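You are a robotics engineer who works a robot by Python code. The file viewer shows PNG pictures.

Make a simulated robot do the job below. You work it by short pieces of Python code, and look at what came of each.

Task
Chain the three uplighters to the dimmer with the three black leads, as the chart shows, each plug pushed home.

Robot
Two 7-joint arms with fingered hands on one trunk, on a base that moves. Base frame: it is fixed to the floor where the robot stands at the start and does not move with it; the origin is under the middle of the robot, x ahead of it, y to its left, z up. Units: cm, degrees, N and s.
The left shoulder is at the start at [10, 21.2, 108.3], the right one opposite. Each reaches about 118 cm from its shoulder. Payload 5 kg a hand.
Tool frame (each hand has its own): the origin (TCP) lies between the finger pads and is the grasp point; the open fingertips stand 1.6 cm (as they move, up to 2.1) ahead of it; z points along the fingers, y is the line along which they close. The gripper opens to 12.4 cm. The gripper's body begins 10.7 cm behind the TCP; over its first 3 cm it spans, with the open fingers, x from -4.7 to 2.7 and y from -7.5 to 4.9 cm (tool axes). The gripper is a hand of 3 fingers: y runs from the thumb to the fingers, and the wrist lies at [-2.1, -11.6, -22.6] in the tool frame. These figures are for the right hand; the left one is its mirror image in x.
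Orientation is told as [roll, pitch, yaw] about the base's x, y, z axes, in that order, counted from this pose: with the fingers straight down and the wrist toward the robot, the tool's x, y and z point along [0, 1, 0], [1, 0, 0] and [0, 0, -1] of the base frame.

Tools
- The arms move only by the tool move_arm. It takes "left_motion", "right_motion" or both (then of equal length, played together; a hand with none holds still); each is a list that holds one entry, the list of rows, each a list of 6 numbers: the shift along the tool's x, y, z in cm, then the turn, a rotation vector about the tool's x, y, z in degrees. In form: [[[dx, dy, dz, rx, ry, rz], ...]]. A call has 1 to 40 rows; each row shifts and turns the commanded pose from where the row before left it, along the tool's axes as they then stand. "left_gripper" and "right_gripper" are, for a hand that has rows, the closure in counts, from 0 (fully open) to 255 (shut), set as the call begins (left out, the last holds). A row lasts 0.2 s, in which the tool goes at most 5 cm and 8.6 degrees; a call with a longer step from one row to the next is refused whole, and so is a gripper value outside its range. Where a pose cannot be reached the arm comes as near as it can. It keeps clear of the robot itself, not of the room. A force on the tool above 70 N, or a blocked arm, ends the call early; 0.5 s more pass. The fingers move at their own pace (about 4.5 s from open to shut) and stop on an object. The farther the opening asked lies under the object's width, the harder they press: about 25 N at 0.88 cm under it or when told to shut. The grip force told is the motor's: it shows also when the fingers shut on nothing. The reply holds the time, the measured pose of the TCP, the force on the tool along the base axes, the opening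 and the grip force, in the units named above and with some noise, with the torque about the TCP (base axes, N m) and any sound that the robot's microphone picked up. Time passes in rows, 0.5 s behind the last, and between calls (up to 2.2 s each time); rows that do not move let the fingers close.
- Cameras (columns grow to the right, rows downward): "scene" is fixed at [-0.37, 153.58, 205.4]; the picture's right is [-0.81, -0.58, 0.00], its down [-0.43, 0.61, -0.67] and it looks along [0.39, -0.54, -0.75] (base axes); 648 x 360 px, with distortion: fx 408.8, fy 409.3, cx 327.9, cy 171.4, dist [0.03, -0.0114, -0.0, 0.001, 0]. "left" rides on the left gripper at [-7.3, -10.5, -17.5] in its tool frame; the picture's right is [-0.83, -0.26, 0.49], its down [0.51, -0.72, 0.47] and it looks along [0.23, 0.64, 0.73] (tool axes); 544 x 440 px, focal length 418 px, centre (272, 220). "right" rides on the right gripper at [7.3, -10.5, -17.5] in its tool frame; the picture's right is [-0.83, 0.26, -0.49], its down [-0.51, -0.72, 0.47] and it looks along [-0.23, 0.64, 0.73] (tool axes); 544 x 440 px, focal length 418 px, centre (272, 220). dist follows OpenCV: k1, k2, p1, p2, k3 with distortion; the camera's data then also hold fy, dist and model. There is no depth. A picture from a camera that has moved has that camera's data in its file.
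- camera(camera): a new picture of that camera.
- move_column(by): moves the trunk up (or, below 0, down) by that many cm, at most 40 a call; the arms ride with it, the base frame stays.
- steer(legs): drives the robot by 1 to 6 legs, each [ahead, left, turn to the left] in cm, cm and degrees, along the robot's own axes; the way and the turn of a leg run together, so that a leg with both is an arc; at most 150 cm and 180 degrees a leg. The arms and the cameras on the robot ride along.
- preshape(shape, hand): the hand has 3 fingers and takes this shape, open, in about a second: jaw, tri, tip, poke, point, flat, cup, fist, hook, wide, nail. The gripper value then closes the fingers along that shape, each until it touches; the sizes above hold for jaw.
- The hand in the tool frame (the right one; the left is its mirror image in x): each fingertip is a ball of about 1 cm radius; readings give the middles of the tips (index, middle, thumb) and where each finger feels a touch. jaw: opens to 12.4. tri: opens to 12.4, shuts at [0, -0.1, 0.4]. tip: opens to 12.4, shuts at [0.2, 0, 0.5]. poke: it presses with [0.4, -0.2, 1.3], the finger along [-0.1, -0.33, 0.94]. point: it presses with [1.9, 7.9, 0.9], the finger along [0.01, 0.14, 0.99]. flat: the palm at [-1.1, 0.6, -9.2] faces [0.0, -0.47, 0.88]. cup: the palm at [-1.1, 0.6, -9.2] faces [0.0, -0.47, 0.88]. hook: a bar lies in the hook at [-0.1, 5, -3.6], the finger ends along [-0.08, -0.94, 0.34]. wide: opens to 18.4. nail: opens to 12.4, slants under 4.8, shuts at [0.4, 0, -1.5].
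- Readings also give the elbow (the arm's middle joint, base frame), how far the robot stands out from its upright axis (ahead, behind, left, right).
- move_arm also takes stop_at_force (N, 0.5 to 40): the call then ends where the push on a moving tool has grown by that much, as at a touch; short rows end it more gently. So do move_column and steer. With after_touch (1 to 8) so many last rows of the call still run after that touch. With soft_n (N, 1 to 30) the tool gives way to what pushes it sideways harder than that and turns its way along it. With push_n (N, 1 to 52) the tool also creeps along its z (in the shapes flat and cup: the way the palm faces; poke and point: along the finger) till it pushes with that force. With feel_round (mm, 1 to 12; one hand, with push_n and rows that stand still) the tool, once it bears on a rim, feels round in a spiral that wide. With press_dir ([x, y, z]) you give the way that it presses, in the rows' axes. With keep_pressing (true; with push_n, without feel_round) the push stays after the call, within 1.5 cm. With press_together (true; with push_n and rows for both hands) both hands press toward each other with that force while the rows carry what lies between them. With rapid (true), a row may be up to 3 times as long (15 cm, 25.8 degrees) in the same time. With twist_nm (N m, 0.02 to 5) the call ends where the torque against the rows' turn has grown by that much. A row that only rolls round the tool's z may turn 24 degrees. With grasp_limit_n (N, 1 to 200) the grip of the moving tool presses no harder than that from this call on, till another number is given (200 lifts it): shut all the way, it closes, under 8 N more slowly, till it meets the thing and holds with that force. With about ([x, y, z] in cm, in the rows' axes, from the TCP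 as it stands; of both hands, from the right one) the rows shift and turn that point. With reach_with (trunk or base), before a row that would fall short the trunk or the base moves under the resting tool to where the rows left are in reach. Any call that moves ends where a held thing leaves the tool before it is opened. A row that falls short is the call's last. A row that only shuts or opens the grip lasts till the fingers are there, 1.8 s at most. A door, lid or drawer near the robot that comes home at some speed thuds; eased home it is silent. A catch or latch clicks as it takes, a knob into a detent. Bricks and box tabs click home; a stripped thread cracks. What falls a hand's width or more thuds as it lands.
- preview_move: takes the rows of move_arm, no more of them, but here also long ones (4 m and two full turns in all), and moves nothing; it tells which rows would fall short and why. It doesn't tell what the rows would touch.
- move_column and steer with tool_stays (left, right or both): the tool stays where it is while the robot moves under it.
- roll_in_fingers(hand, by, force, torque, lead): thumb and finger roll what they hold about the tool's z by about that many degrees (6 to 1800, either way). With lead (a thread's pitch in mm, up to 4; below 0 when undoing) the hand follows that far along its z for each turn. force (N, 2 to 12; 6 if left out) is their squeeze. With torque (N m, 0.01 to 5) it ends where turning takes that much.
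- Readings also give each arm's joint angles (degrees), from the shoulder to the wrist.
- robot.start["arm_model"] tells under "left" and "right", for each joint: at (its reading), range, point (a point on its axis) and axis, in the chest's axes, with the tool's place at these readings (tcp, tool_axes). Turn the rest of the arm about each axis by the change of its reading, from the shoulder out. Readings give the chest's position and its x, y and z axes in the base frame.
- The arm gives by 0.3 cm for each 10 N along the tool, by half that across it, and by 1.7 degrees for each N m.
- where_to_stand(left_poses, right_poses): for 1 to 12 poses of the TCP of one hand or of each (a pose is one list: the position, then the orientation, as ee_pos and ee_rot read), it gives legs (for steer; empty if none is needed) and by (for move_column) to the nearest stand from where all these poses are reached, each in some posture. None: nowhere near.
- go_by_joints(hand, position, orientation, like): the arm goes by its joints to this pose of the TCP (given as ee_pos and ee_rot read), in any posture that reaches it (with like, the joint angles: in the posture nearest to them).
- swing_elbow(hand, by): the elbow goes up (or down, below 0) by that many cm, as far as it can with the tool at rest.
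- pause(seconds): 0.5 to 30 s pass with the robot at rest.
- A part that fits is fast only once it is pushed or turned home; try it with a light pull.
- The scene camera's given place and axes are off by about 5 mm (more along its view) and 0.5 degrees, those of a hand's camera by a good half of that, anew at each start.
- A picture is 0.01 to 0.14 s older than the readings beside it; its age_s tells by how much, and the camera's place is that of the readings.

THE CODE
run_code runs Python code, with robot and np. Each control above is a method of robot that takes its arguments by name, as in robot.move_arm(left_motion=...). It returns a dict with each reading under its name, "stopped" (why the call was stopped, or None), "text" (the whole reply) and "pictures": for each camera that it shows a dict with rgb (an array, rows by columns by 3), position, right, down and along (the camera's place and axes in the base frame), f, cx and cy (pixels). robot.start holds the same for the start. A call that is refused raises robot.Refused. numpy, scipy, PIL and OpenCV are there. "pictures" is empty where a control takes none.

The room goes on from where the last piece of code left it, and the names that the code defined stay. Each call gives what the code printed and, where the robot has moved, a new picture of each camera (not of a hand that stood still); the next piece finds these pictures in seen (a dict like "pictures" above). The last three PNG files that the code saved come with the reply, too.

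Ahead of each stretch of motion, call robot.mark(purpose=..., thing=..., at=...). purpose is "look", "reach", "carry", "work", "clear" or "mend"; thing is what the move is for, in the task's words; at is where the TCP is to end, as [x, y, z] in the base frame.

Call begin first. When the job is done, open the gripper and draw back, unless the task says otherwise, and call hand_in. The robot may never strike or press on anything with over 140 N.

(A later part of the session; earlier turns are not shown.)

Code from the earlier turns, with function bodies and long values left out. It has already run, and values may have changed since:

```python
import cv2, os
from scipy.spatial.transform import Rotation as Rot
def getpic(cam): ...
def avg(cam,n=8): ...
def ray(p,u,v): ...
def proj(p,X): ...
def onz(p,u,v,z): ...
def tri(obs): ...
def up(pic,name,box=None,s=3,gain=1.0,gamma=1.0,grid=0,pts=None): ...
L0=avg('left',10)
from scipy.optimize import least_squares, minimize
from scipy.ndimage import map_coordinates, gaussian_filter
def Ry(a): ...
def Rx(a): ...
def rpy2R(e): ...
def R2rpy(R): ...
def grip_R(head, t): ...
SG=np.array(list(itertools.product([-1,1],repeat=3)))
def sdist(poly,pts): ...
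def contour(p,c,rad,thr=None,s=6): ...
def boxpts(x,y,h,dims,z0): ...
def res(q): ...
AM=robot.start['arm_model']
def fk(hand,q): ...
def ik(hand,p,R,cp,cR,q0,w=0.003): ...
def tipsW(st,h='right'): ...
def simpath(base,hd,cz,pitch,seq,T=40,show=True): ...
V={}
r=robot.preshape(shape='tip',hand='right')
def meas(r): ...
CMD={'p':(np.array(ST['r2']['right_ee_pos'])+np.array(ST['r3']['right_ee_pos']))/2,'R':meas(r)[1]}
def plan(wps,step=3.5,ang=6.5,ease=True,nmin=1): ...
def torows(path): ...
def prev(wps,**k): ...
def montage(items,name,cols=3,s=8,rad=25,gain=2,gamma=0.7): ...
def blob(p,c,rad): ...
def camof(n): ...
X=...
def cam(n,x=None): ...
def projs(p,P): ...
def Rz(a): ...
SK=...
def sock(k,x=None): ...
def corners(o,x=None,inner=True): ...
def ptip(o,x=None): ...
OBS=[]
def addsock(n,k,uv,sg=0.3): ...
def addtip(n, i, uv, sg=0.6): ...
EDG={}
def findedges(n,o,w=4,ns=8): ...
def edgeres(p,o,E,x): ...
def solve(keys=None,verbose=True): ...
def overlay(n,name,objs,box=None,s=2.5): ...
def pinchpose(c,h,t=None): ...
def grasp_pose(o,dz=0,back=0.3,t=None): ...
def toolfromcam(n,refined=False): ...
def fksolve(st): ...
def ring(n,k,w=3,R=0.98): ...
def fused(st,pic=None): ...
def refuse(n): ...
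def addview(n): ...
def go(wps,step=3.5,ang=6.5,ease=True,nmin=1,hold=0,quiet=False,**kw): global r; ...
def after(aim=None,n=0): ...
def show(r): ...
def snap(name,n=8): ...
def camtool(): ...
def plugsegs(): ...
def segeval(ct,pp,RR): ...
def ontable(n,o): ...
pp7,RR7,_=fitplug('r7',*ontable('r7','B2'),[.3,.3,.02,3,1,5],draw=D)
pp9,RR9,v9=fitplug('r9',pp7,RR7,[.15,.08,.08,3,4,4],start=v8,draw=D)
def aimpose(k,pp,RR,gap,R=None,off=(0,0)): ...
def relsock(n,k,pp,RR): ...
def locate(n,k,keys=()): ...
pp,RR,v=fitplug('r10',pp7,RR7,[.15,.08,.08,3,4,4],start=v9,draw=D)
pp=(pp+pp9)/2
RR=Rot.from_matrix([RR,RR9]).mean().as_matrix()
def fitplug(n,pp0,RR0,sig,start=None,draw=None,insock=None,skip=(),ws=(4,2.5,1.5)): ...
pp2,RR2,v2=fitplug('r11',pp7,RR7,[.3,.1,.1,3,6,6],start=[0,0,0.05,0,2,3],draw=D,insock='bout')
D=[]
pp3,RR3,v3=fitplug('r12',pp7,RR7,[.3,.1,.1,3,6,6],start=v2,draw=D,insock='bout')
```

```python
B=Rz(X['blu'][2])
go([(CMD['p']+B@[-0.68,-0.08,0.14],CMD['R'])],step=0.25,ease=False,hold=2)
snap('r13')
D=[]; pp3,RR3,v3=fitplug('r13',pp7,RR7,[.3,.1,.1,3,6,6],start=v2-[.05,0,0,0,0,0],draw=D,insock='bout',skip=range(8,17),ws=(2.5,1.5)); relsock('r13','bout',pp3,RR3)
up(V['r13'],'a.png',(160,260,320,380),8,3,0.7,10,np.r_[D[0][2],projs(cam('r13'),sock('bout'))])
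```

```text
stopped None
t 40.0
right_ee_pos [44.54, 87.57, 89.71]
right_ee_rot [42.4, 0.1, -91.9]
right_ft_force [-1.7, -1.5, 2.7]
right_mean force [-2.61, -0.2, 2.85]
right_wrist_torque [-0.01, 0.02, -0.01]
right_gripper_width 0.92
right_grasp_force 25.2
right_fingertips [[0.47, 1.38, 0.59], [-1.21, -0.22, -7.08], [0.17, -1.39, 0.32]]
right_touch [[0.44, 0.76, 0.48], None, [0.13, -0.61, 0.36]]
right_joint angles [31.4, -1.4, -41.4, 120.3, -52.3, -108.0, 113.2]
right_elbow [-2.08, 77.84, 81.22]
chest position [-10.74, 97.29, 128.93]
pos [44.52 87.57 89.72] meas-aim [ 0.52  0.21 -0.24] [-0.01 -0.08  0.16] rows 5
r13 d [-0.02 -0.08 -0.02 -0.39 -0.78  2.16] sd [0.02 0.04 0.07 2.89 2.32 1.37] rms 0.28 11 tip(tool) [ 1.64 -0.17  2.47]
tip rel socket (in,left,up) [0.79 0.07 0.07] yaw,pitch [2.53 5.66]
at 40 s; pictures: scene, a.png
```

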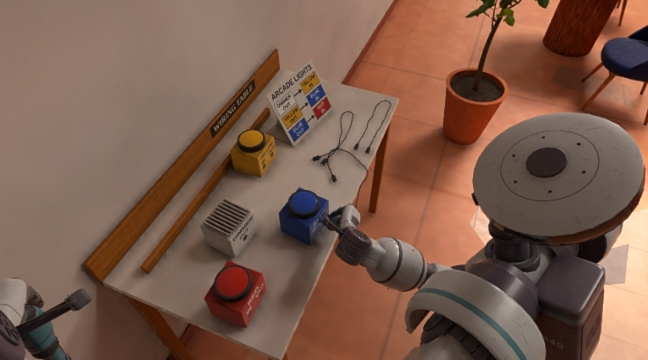

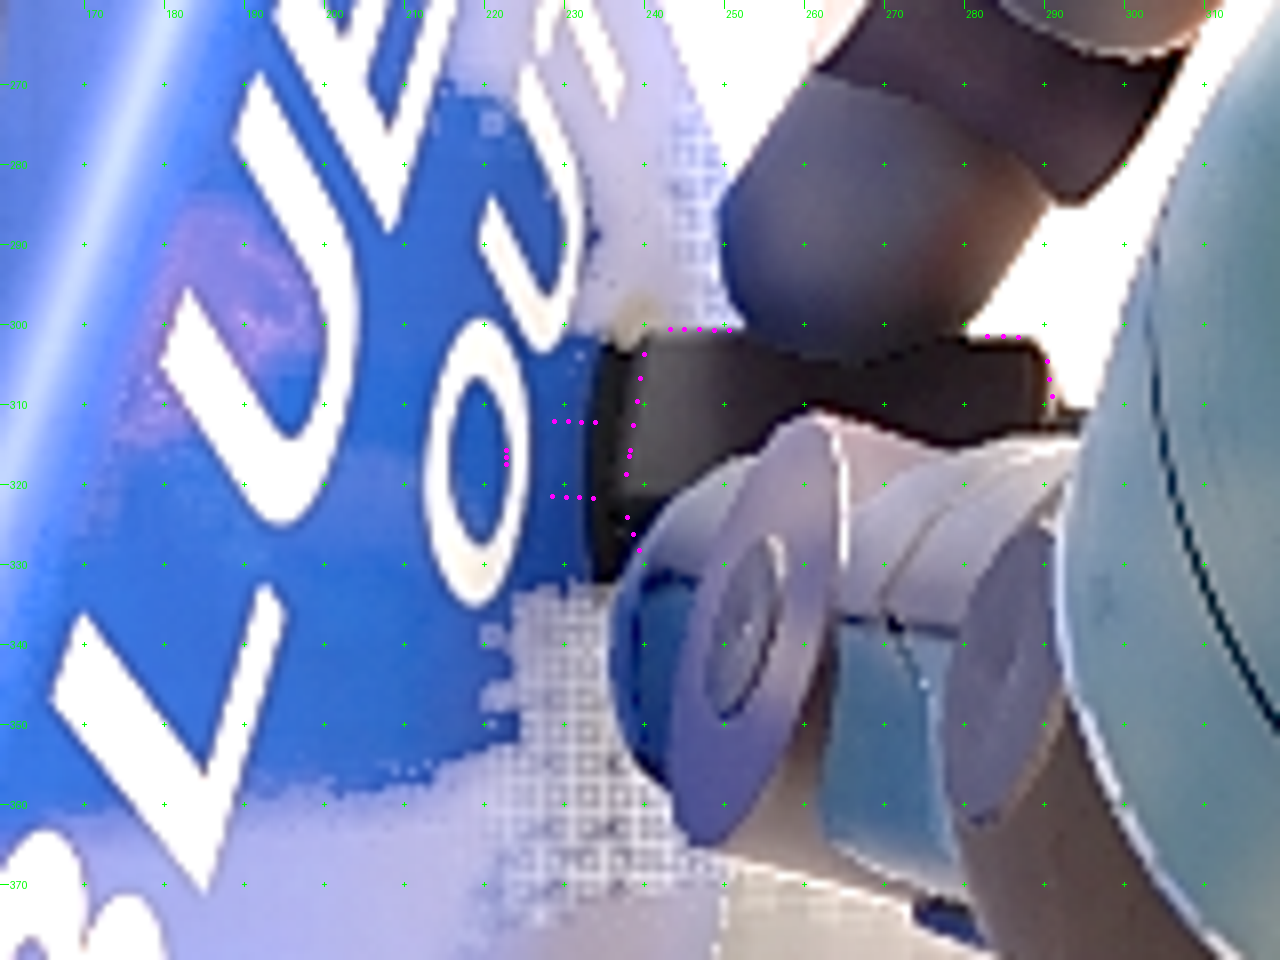

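```python
go([(CMD['p']+B@[-0.25,0,0.12],CMD['R'])],step=0.2,ease=False,hold=2)
snap('r14')
D=[]; pp3,RR3,v3=fitplug('r14',pp7,RR7,[.3,.1,.1,3,6,6],start=v3,draw=D,insock='bout',skip=range(8,17),ws=(2.5,1.5)); relsock('r14','bout',pp3,RR3)
up(V['r14'],'a.png',(160,260,320,380),8,3,0.7,10,np.r_[D[0][2],projs(cam('r14'),sock('bout'))])
```

```text
stopped None
t 40.9
right_ee_pos [44.43, 87.43, 89.87]
right_ee_rot [42.3, 0.1, -91.8]
right_ft_force [3.0, 0.0, -0.1]
right_mean force [3.3, -0.52, 0.27]
right_wrist_torque [-0.05, 0.01, 0.02]
right_gripper_width 0.91
right_grasp_force 24.8
right_fingertips [[0.47, 1.38, 0.59], [-1.21, -0.22, -7.08], [0.17, -1.39, 0.32]]
right_touch [[0.45, 0.64, 0.5], None, [0.2, -0.63, 0.45]]
right_joint angles [31.3, -1.4, -41.4, 120.5, -52.3, -108.0, 113.1]
right_elbow [-2.43, 77.8, 80.9]
chest position [-10.69, 97.25, 128.93]
pos [44.43 87.53 89.76] meas-aim [ 0.15 -0.01 -0.08] [0.05 0.07 0.02] rows 4
r14 d [ 0.05 -0.07 -0.03  0.18 -0.37  1.31] sd [0.02 0.04 0.07 2.89 2.28 1.36] rms 0.20 11 tip(tool) [ 1.68 -0.16  2.54]
tip rel socket (in,left,up) [0.76 0.03 0.08] yaw,pitch [1.68 5.23]
at 41 s; pictures: scene, a.png
```

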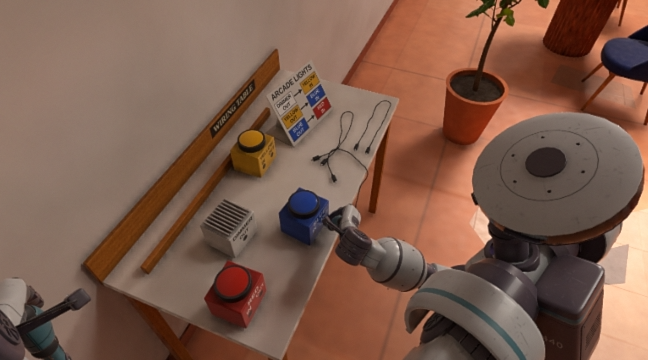

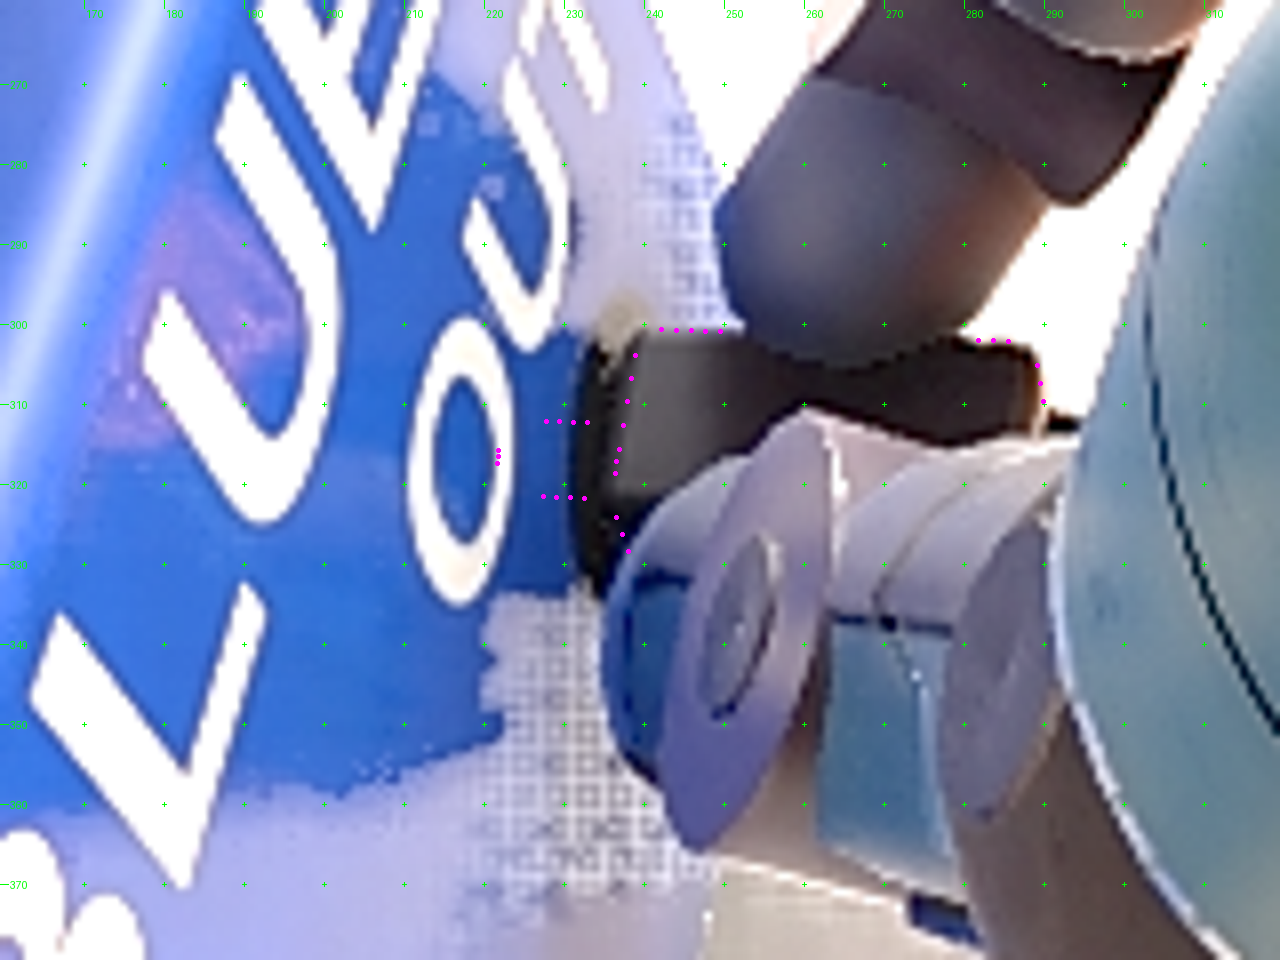

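```python
def newplug(o,n,cuv,tuv,views):
    c=onz(cam(n),*cuv,X['zt'][0]+.66); t=onz(cam(n),*tuv,X['zt'][0]+.66)
    X[o]=np.array([c[0],c[1],np.degrees(np.arctan2(t[1]-c[1],t[0]-c[0]))]); refit(o,views)
def refit(o,views,ws=(3,2)):
    for k in [k for k in EDG if k[1]==o]: del EDG[k]
    for w in ws:
        for m in views: findedges(m,o,w)
        def f(v):
            x=dict(X); x[o]=v
            return np.concatenate([edgeres(cam(m),o,EDG[(m,o)],x) for m in views])
        s=least_squares(f,X[o],loss='cauchy',f_scale=.4); X[o]=s.x
    print(o,X[o],'inl',(np.abs(s.fun)<.6).sum(),len(s.fun))
newplug('B1b','r12',(215,147),(227.5,154.5),['r9','r10','r12','r14'])
newplug('A1b','r12',(129,124),(113,134),['r9','r10','r12','r14'])
newplug('A2b','r12',(159,121.5),(151,132),['r9','r10','r12','r14'])
newplug('C1','r12',(246.3,53),(246,61),['r9','r10','r12','r14'])
newplug('C2','r12',(285,45),(286.3,53),['r9','r10','r12','r14'])
overlay('r14','a.png',['B1b','A1b','A2b','C1','C2'],(100,0,340,175),6)
```

```text
B1b [ 55.86  68.13 143.97] inl 68 86
A1b [67.76 63.51 65.84] inl 76 90
A2b [63.99 63.38 89.45] inl 63 82
C1 [ 58.05  48.74 101.68] inl 53 63
C2 [ 53.18  47.64 102.3 ] inl 51 63
at 41 s; pictures: a.png
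```

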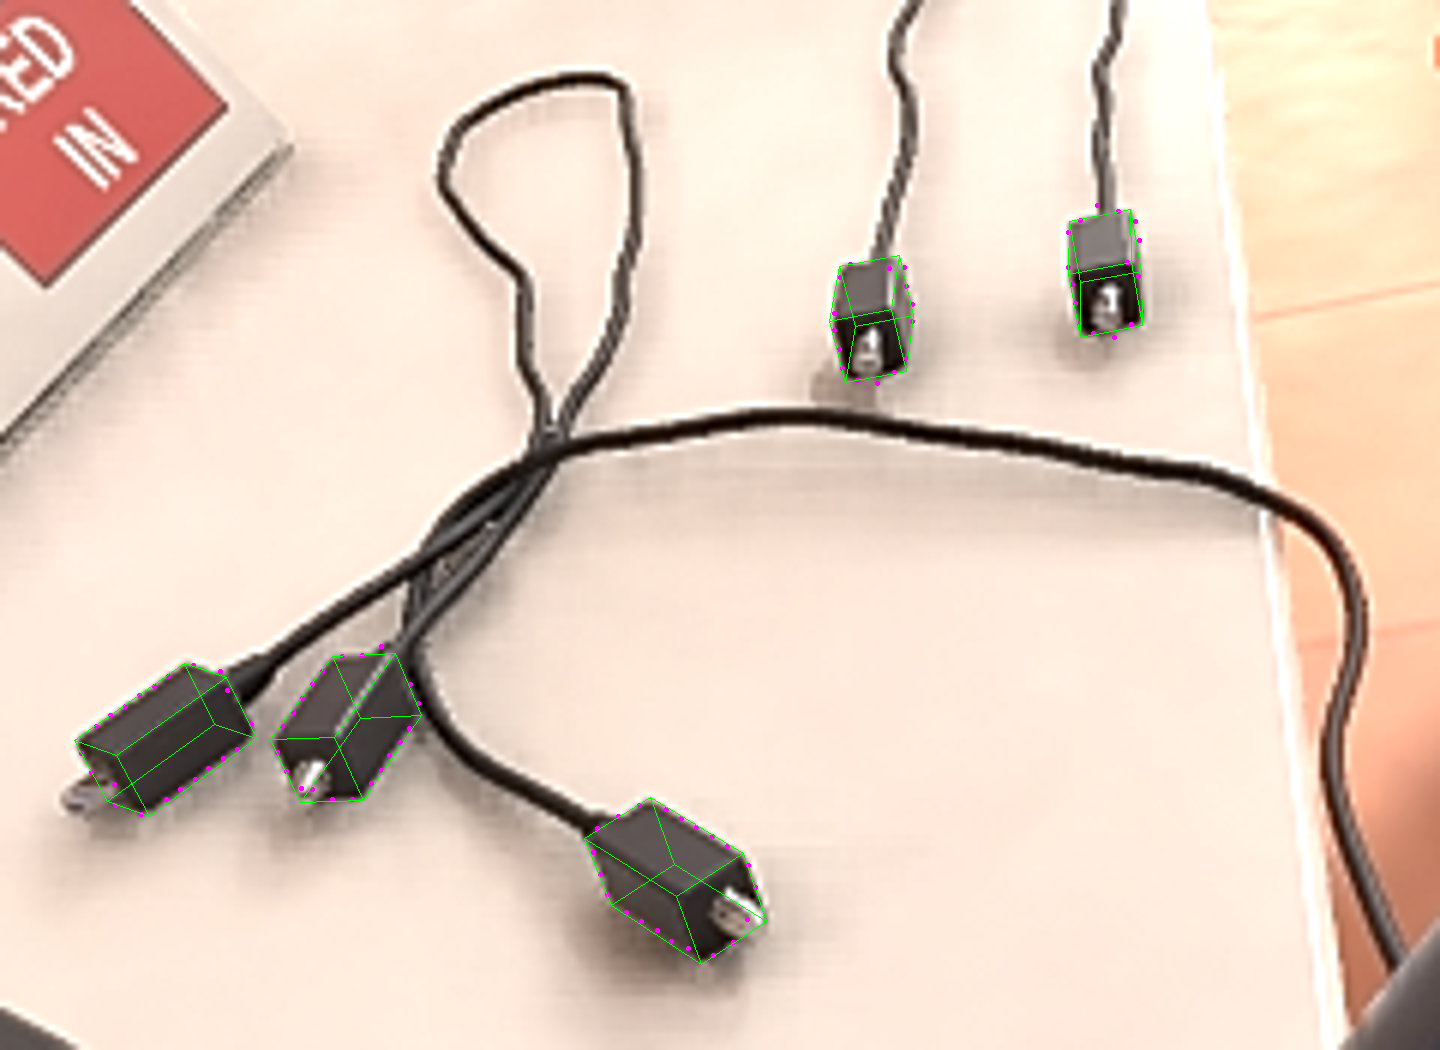

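```python
c=onz(cam('r14'),180,88,85.3); print(c)
montage([(V[n],projs(cam(n),c)[0],[]) for n in('r9','r10','r12','r14')],'a.png',2,11,34,4,0.8)
montage([(L0,(463,253),[]),(L0,(525,207),[]),(L0,(497,167),[]),(L0,(525,141),[])],'b.png',2,14,18,5,0.9)
```

```text
[64.48 55.92 85.3 ]
at 41 s; pictures: a.png, b.png
```

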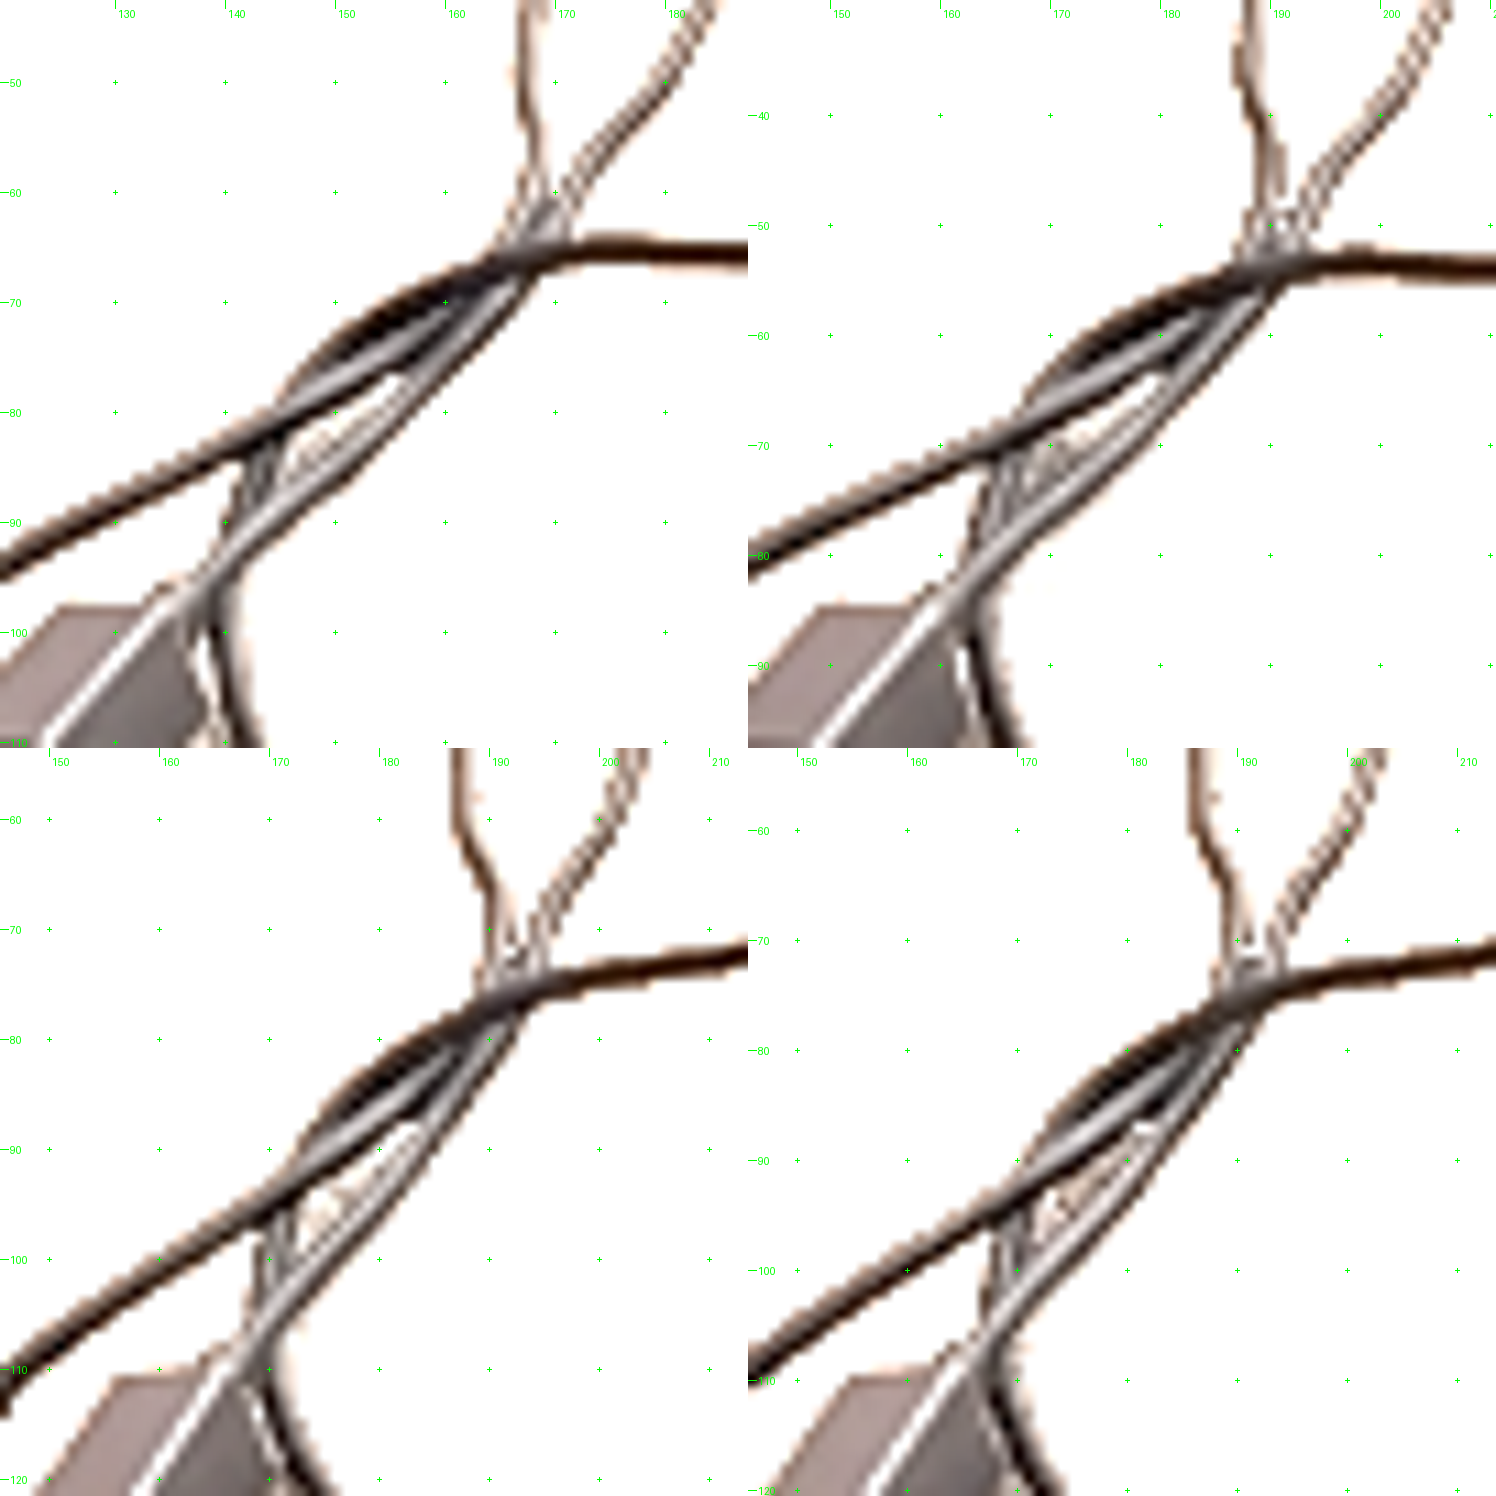

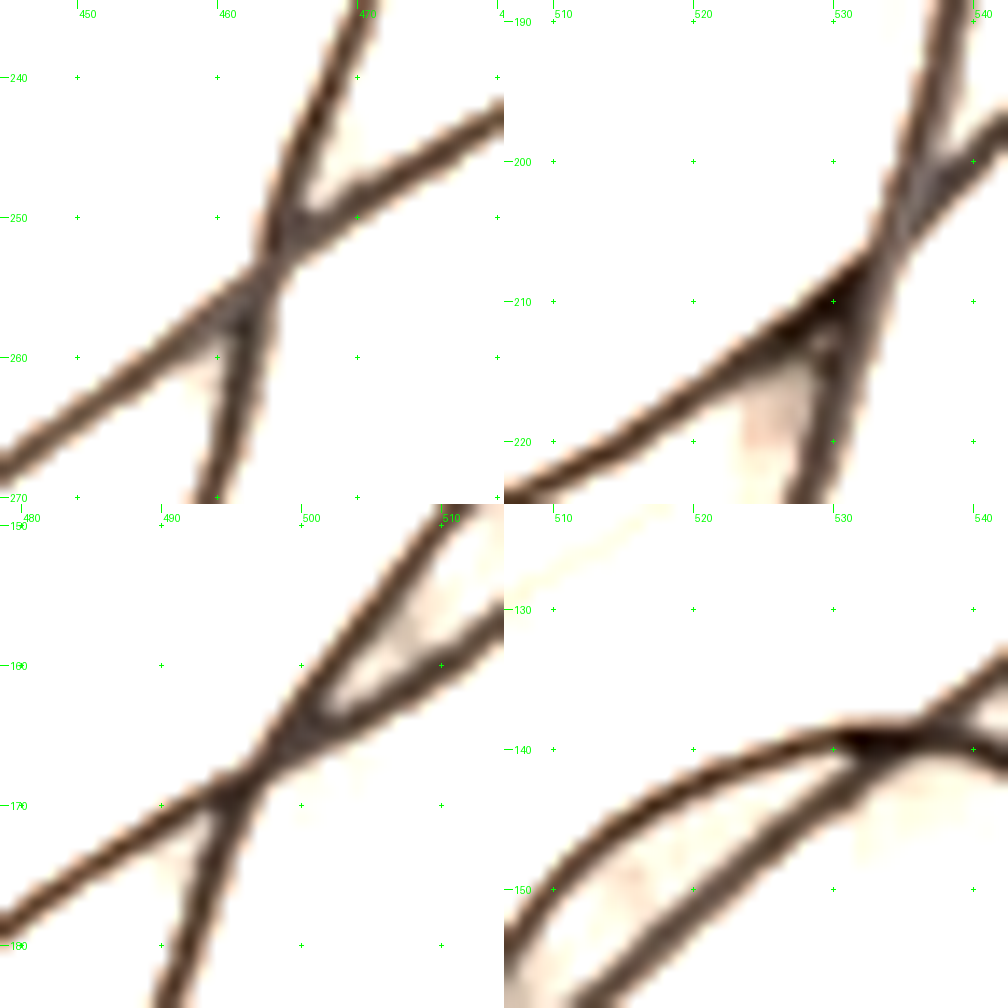

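```python
def dist_obst(P):
    out={}
    for o in('yel','dim','blu','red'):
        q=(P-[X[o][0],X[o][1],85.0])@Rz(X[o][2])-[5.95,0,5.45]
        d=np.linalg.norm(np.maximum(np.abs(q)-[5.95,6.45,5.45+(1.3 if o=='dim' else 0)],0),axis=1)
        if o!='dim': d=np.minimum(d,np.hypot(np.maximum(np.hypot(q[:,0],q[:,1])-5.4,0),np.maximum(P[:,2]-99,0)))
        out[o]=d
    q=(P-[41.6,85,85])@Rz(13.5); out['table']=np.hypot(np.maximum(-q[:,0],0),np.maximum(q[:,2],0))
    q=P-[85.5,48.5,95]; out['chart']=np.linalg.norm(np.maximum(np.abs(q)-[6.2,15.5,10.5],0),axis=1)
    return out
HS=np.array([[0,0,.4,1.3],[.3,1.5,.5,1.1],[0,-1.6,.4,1.3],[1,4,-4,1.4],[1.6,4,-8.5,1.8],[-1.5,3,-2.7,1.6],[-1.8,3.5,-8,2],[0,-4,-5,1.8],[0,-4,-10,2.7],[-1,-2,-12,4.2],[-2,-6,-16,4.3],[-2.1,-8.3,-18.2,4.5],[7.4,-10.2,-17.6,2.6]])
def clear(p,R,pts):
    C=list(HS[:,:3]@R.T+p); rad=list(HS[:,3]); nm=['tips']*3+['hand']*9+['cam']
    w,f,e=pts[5],pts[4],pts[3]
    for s,rr in[(0,6.3),(.2,5),(.4,6.5),(.6,7.2),(.8,7),(1,5.5)]: C.append(w+(f-w)*s); rad.append(rr); nm.append('fore%.1f'%s)
    C.append(e); rad.append(8); nm.append('elbow')
    D=dist_obst(np.array(C)); best=min((D[o][i]-rad[i],nm[i],o) for o in D for i in range(8,len(C)))
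    b2=min((D[o][i]-rad[i],i,o) for o in D for i in range(8) if o!='table')
    return best,b2
def sim(wps,q=None,every=3,**k):
    q=np.array(r['right_joint angles'] if q is None else q,float); cR=np.array(r['chest axes']).T; cp=np.array(r['chest position']); path=plan(wps,**k)
    for i,(p,R) in enumerate(path):
        q,e,pts=ik('right',p,R,cp,cR,q)
        if i%every==0 or i==len(path)-1:
            b,b2=clear(p,R,pts); print(i,p.round(0),q.round(0),'e%.1f'%e,'elb',pts[3].round(0),'clr %.1f %s %s'%b,'| fing %.1f %s %s'%b2)
    return q
TI,TT=np.array([0.3,1.38,0.45]),np.array([0.12,-1.4,0.36])
def grasp_pose(o,dz=0,back=0.3,t=None,side=0):
    x,y,h=X[o]; p,R=pinchpose(np.array([x,y,X['zt'][0]+1.3+dz])+Rz(h)@[-back,side-0.07,0],h,t); return p,R
print(grasp_pose('B2')[0],R2rpy(grasp_pose('B2')[1]))
T=30
p0=CMD['p']
W=[(p0+B@[-2.5,0,3.5],CMD['R']),pinchpose([43,77,95],22,36),pinchpose([56,63,93],52,32),grasp_pose('A1b',1.8,back=0.8,side=-.15)]
prev(W); sim(W)
```

```text
[52.42 64.04 86.5 ] [37.97  0.82 34.32]
16 every row is in reach
right fingertips at the last pose, as now bent (base frame): [[68.9, 62.2, 88.2], [64.9, 58.3, 93.9], [66.3, 63.2, 88.2]]
0 [43. 88. 91.] [  31.   -1.  -42.  122.  -53. -109.  112.] e0.0 elb [-3. 78. 81.] clr 7.0 hand blu | fing 1.4 2 blu
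3 [42. 83. 95.] [  32.    4.  -36.  133.  -41. -110.   99.] e0.0 elb [-2. 73. 81.] clr 10.3 hand blu | fing 3.5 2 blu
6 [44. 72. 95.] [  32.   16.  -19.  136.  -12. -100.   85.] e0.0 elb [-4. 62. 83.] clr 13.6 hand blu | fing 9.6 2 blu
9 [52. 64. 94.] [ 37.  25.  -9. 123.  12. -85.  71.] e0.0 elb [-1. 54. 87.] clr 14.4 hand table | fing 17.4 7 blu
12 [61. 62. 92.] [ 46.  26. -12. 106.  25. -75.  56.] e0.0 elb [ 4. 53. 90.] clr 12.1 hand table | fing 14.7 3 chart
15 [67. 62. 88.] [ 53.  25. -15.  91.  31. -68.  45.] e0.0 elb [ 9. 53. 92.] clr 9.1 hand table | fing 7.5 3 chart
at 41 s; pictures: scene
```

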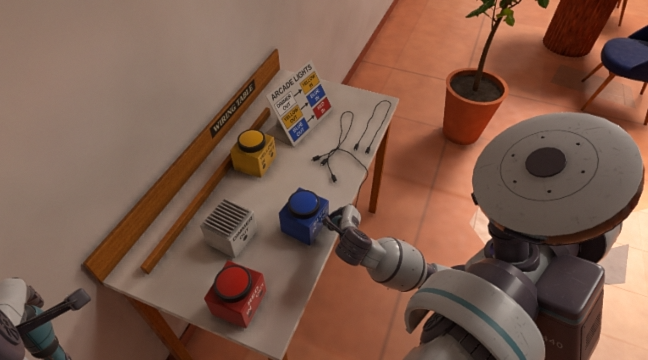

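```python
def release(k,relax=(0.14,0,0),end=(-3,0,3.5),grip=205):
    global r
    B=Rz(X[SK[k][0]][2]); p,R=CMD['p'],CMD['R']; p1=p+B@np.array(relax); e=B@np.array(end,float)
    path=[(p1,R)]*4+[(p1+e*s,R) for s in(.12,.35,.65,.88,1)]
    r=robot.move_arm(right_motion=[torows(path)],right_gripper=grip); return after(path[-1],len(path))
robot.mark(purpose='clear',thing='plug in the blue uplighter OUT',at=[41.5,87.2,93.3])
release('bout')
snap('r15'); findedges('r15','blu',3,12); solve(['vr15'])
def seated(n,k,name,gap=0.0,s=9):
    p=cam(n); B=Rz(X[SK[k][0]][2]); c=sock(k)+B@[-gap-X['pd'][0]/2,0,0]; uv=projs(p,(SG*X['pd'][:3]/2)@B.T+c); m=uv.mean(0)
    up(p,name,(m[0]-65,m[1]-45,m[0]+65,m[1]+45),s,2.5,0.7,10,uv)
seated('r15','bout','a.png')
```

```text
stopped None
t 43.1
right_ee_pos [41.32, 87.15, 93.28]
right_ee_rot [42.4, 0.2, -91.8]
right_ft_force [0.7, 0.9, 0.6]
right_wrist_torque [-0.01, 0.03, -0.01]
right_gripper_width 2.44
right_grasp_force 0.0
right_fingertips [[0.27, 2.23, 0.46], [-1.26, -0.47, -5.74], [-0.06, -2.3, 0.46]]
right_joint angles [31.1, -1.3, -42.9, 126.7, -54.6, -112.5, 108.9]
right_elbow [-2.49, 78.24, 80.86]
chest position [-10.73, 97.26, 128.89]
pos [41.26 87.17 93.31] meas-aim [-0.32 -0.09  0.05] [ 0.13 -0.05  0.01] rows 9
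at 43 s; pictures: scene, right, a.png
```

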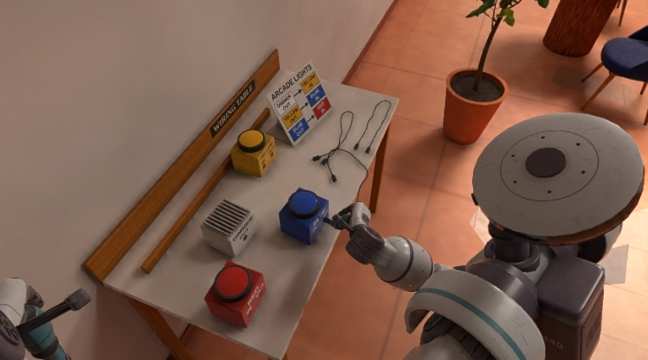

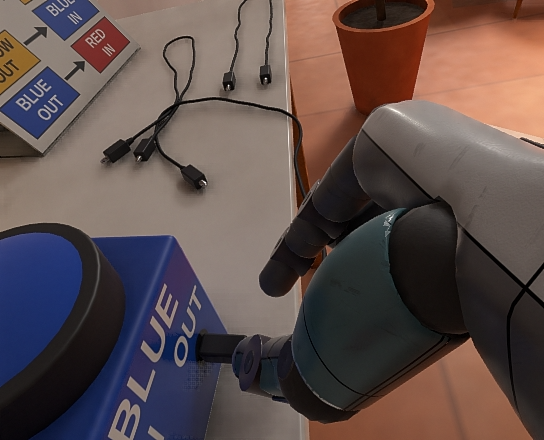

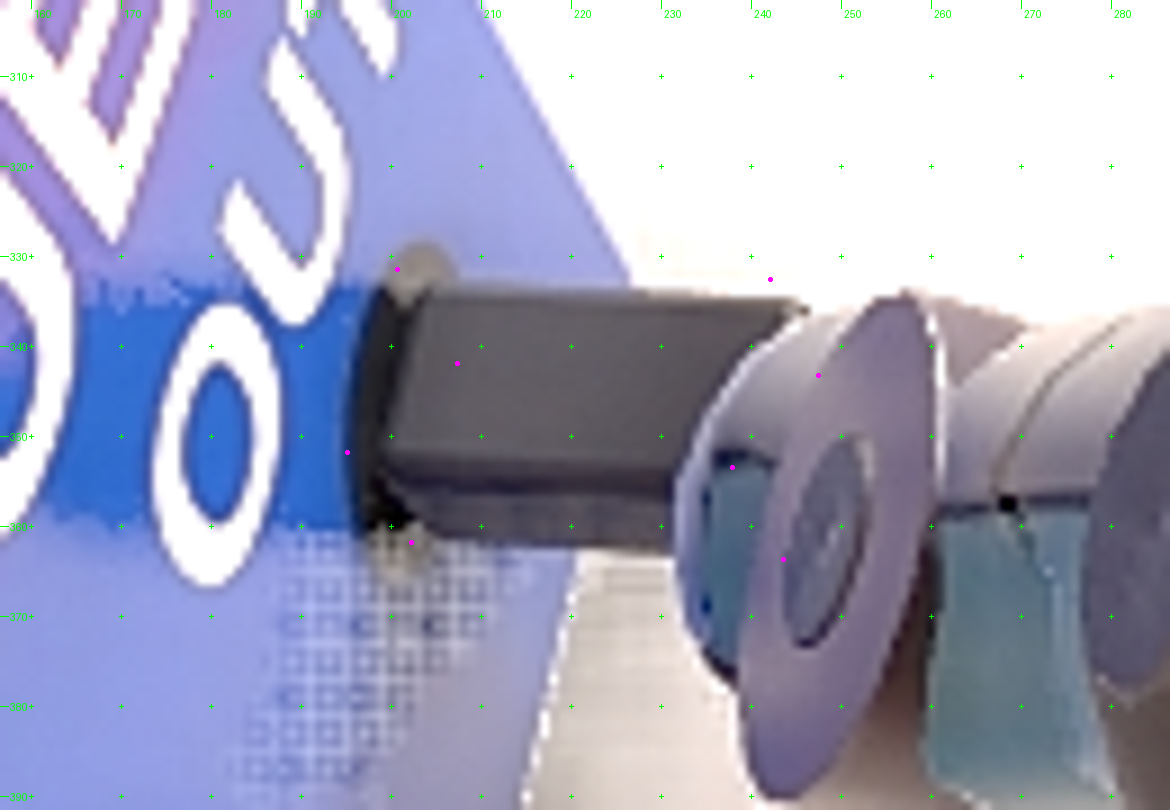

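```python
def rectify(n,b,ys=(-6,6),zs=(1,10),res=0.02):
    p=cam(n); B=Rz(X[b][2]); yy,zz=np.meshgrid(np.arange(ys[1],ys[0],-res),np.arange(zs[1],zs[0],-res))
    P=np.c_[-0.02+0*yy.ravel(),yy.ravel(),zz.ravel()]@B.T+[X[b][0],X[b][1],X['zt'][0]]; uv=projs(p,P)
    return map_coordinates(p['rgb'][:,:,0],[uv[:,1],uv[:,0]],order=1).reshape(yy.shape),P
from scipy.ndimage import binary_dilation, binary_erosion
a,P=rectify('r9','blu',(-5.8,1),(5.2,10),0.04); m=a>(np.percentile(a,95)+np.percentile(a,30))/2
band=binary_dilation(m,iterations=4).ravel(); Tm=a.ravel()[band]; Tm=(Tm-Tm.mean())/Tm.std(); Pb=P[band]
def regface(n):
    img=gaussian_filter(V[n]['rgb'][:,:,0]-0.6*V[n]['rgb'][:,:,2],0.6)
    def f(v):
        x=dict(X); x['v'+n]=v; uv=projs(cam(n,x),Pb); s=map_coordinates(img,[uv[:,1],uv[:,0]],order=1); s=(s-s.mean())/s.std()
        return np.r_[(s-Tm)/1.5,v/np.array([.08]*3+[.08]*3)]
    s=least_squares(f,X['v'+n]+1e-3,diff_step=None,x_scale=.05,jac='3-point'); X['v'+n]=s.x; print(n,s.x,np.sqrt(np.mean(s.fun**2))*1.5)
for n in('r12','r13','r14','r15'): regface(n)
for n,st in(('r12',[-.13,-.08,0,0,0,4]),('r13',[-.02,-.08,0,0,0,2]),('r14',[.05,-.07,0,0,0,1.3])):
    a_,b_,_=fitplug(n,pp7,RR7,[.3,.1,.1,3,6,6],start=st,insock='bout',skip=range(8,17),ws=(2,1.5)); relsock(n,'bout',a_,b_)
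p,R=toolfromcam('r15',True); D=[]
a_,b_,_=fitplug('r15',R.T@(sock('bout')+B@[-.15-1.315,0,0]-p),R.T@B@Rx(-15),[.3,.05,.05,15,2,2],insock='bout',skip=range(6,20),ws=(2,1.5),draw=D); relsock('r15','bout',a_,b_)
up(V['r15'],'a.png',(180,320,260,375),14,4,0.7,10,D[0][2])
```

```text
r12 [-0.08  0.05 -0.03 -0.02 -0.03  0.  ] 0.4953764532992544
r13 [-0.04 -0.01  0.03  0.   -0.02 -0.01] 0.5127570482654709
r14 [-0.03  0.04  0.07 -0.   -0.06 -0.05] 0.5050005430341862
r15 [-0.04  0.04  0.02 -0.01 -0.02 -0.08] 0.37447018948767685
r12 d [-0.2  -0.08  0.08 -0.71  4.6   0.95] sd [0.02 0.04 0.07 2.87 2.36 1.44] rms 0.17 11 tip(tool) [ 1.39 -0.08  2.45]
tip rel socket (in,left,up) [ 0.79 -0.    0.  ] yaw,pitch [0.93 0.29]
r13 d [-0.03 -0.06  0.03 -0.43  0.64  1.49] sd [0.02 0.04 0.07 2.9  2.61 1.53] rms 0.22 10 tip(tool) [ 1.62 -0.17  2.47]
tip rel socket (in,left,up) [0.82 0.04 0.05] yaw,pitch [1.82 4.29]
r14 d [ 0.04 -0.05 -0.01 -0.08 -1.35  1.87] sd [0.02 0.04 0.07 2.67 2.27 1.34] rms 0.18 12 tip(tool) [ 1.71 -0.2   2.48]
tip rel socket (in,left,up) [0.81 0.06 0.08] yaw,pitch [2.35 6.2 ]
r15 d [-0.   -0.01  0.    1.28  0.04  0.01] sd [0.3  0.02 0.04 6.25 1.48 0.75] rms 0.11 6 tip(tool) [ 1.58 -0.54  7.31]
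tip rel socket (in,left,up) [ 0.78 -0.    0.  ] yaw,pitch [ 0.   -0.04]
at 43 s; pictures: a.png
```

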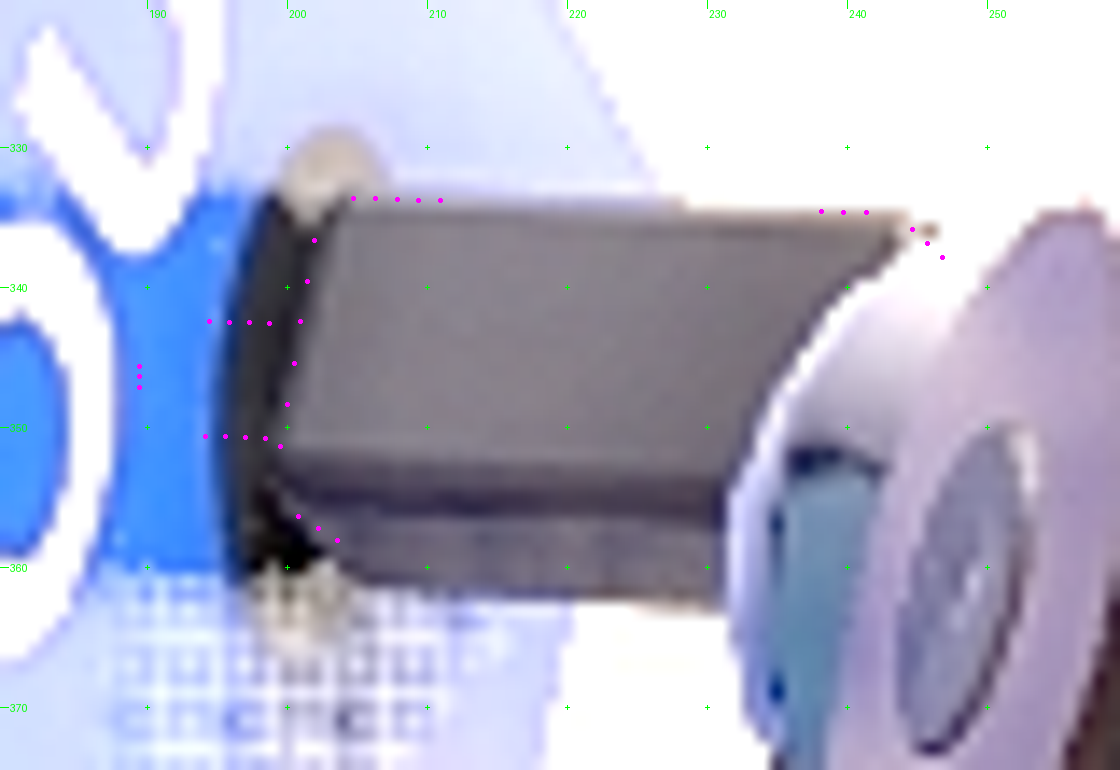

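```python
CMD['p'],CMD['R']=toolfromcam('r15',True)
robot.mark(purpose='reach',thing='first plug of the second black lead',at=[float(a) for a in grasp_pose('A1b')[0]])
W=[pinchpose([43,77,95],22,36),pinchpose([56,63,93],52,32),grasp_pose('A1b',1.6,back=0.8,side=-.2)]
go(W,right_gripper=209)
snap('r16'); refit('A1b',['r16','r14']); refit('A2b',['r16','r14','r15'])
overlay('r16','a.png',['A1b','A2b'],(170,250,370,440),6)
```

```text
stopped None
t 46.6
right_ee_pos [67.69, 62.13, 88.3]
right_ee_rot [29.9, 0.4, -28.3]
right_ft_force [-0.6, -0.4, 0.4]
right_wrist_torque [0.03, 0.02, 0.01]
right_gripper_width 2.48
right_grasp_force 0.0
right_fingertips [[0.17, 2.19, 0.49], [-1.29, -0.37, -5.67], [-0.09, -2.19, 0.31]]
right_joint angles [53.6, 24.7, -15.3, 90.6, 30.8, -67.6, 45.1]
right_elbow [9.75, 53.24, 91.96]
chest position [-10.82, 97.27, 128.88]
pos [67.59 62.28 88.28] meas-aim [ 0.15 -0.07  0.13] [-0.01  0.09  0.03] rows 15
A1b [67.78 63.65 63.02] inl 37 51
A2b [63.98 63.53 90.14] inl 48 71
at 47 s; pictures: scene, right, a.png
```

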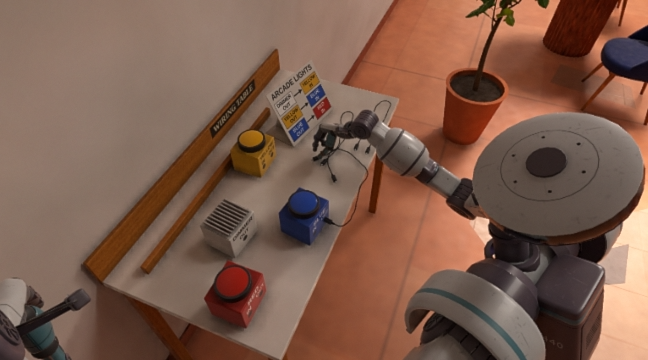

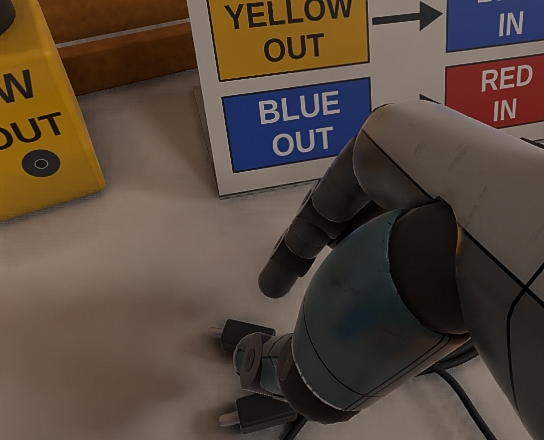

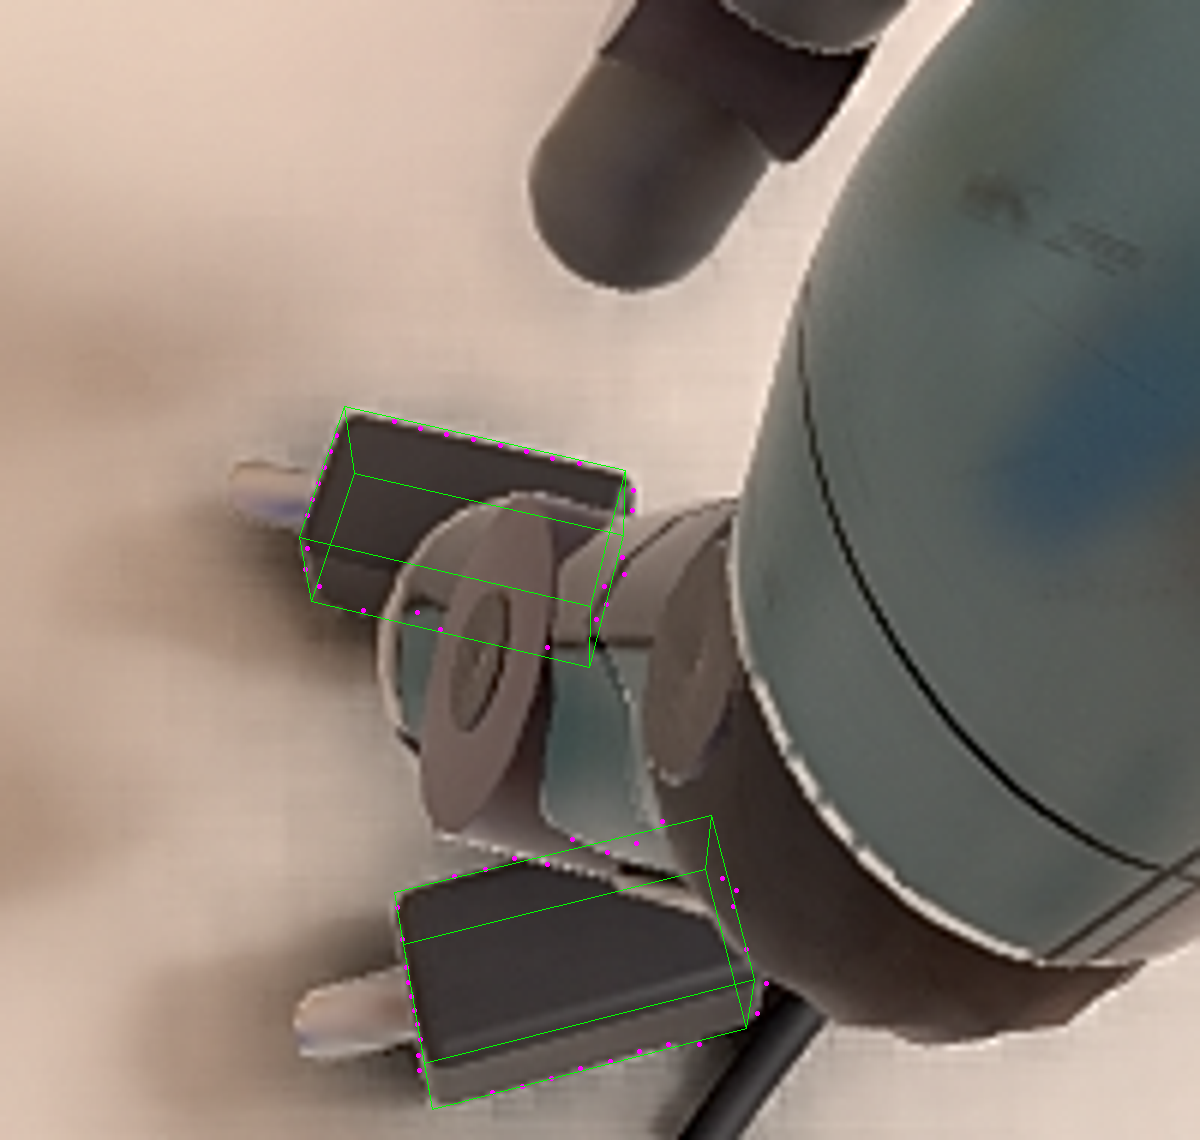

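```python
addsock('r16','yout',ring('r16','yout',4,1.1)); findedges('r16','yel',3); solve(['vr16']); print(X['vr16']); refit('A1b',['r16'],(2,1.5)); refit('A2b',['r16'],(2,1.5))
CMD['p'],CMD['R']=toolfromcam('r16',True)
def prepose(k,d=6.5,t=None): h=X[SK[k][0]][2]; return pinchpose(sock(k)+Rz(h)@[-d,0,0.7],h,t)
W=[grasp_pose('A1b'),pinchpose([68.5,67,89.5],58),pinchpose([70,75,90.5],30),prepose('yin'),prepose('yin',1.8)]
sim(W,every=2)
def swung(by):
    q=np.array(r['right_joint angles'],float); cR=np.array(r['chest axes']).T; cp=np.array(r['chest position']); a0,b0,pts=fk('right',q); z=(cR@pts[3])[2]; rg=np.array(AM['right']['range'])
    for s_ in np.linspace(0,1,5)[1:]:
        def f(q):
            a,b,pts=fk('right',q); return np.r_[a-a0,30*Rot.from_matrix(b@b0.T).as_rotvec(),0.1*((cR@pts[3])[2]-z-by*s_)]
        q=least_squares(f,np.clip(q,rg[:,0]+.1,rg[:,1]-.1),bounds=(rg[:,0],rg[:,1])).x
    return q
print('swung'); sim(W,q=swung(16),every=2)
```

```text
r16 yout shift [-0.49  0.26] radius 1.099 inl 49
[ 0.01 -0.    0.02 -0.   -0.02 -0.02]
A1b [67.78 63.66 62.75] inl 16 23
A2b [63.97 63.53 89.75] inl 24 33
0 [67. 63. 87.] [ 52.  24. -15.  91.  28. -67.  47.] e0.0 elb [ 9. 54. 91.] clr 7.6 hand table | fing 7.5 3 chart
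2 [68. 67. 90.] [ 54.  20. -17.  94.  19. -72.  56.] e0.0 elb [11. 57. 91.] clr 10.4 hand table | fing 7.1 3 chart
4 [69. 70. 90.] [ 54.  14. -19.  96.   4. -79.  69.] e0.0 elb [12. 62. 90.] clr 10.5 fore0.6 table | fing 7.7 3 chart
6 [69. 74. 91.] [ 55.   8. -21.  96.  -9. -85.  80.] e0.0 elb [14. 67. 89.] clr 6.9 fore0.4 blu | fing 9.2 3 chart
8 [71. 77. 90.] [ 57.   2. -24.  90. -21. -90.  91.] e0.0 elb [16. 72. 90.] clr 1.8 fore0.4 blu | fing 8.0 1 yel
10 [74. 80. 90.] [ 61.  -4. -25.  80. -28. -93. 100.] e0.0 elb [20. 76. 93.] clr -2.1 fore0.4 blu | fing 4.3 2 yel
12 [78. 80. 90.] [ 65.  -6. -25.  72. -28. -89. 102.] e0.0 elb [23. 77. 95.] clr -3.0 fore0.6 blu | fing 0.6 2 yel
swung
0 [67. 63. 87.] [ 73.  47. -59.  91.  41. -49.  77.] e0.0 elb [ 10.  39. 107.] clr 7.6 hand table | fing 7.5 3 chart
2 [68. 67. 90.] [ 74.  43. -58.  94.  33. -58.  87.] e0.0 elb [ 12.  41. 106.] clr 10.4 hand table | fing 7.1 3 chart
4 [69. 70. 90.] [ 74.  38. -58.  96.  23. -71. 101.] e0.0 elb [ 15.  45. 104.] clr 11.1 hand table | fing 7.7 3 chart
6 [69. 74. 91.] [ 75.  31. -58.  96.  15. -83. 112.] e0.0 elb [ 18.  49. 103.] clr 7.3 fore0.0 blu | fing 9.2 3 chart
8 [71. 77. 90.] [ 76.  23. -59.  90.   9. -94. 121.] e0.0 elb [ 22.  55. 102.] clr 3.9 fore0.0 blu | fing 8.0 1 yel
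10 [74. 80. 90.] [ 78.  14. -60.  80.   6. -98. 127.] e0.0 elb [ 25.  61. 102.] clr 2.3 fore0.4 blu | fing 4.3 2 yel
12 [78. 80. 90.] [ 81.  11. -60.  72.   6. -94. 126.] e0.0 elb [ 27.  64. 104.] clr 2.0 fore0.4 blu | fing 0.6 2 yel
at 47 s; pictures: none, as the robot has not moved
```

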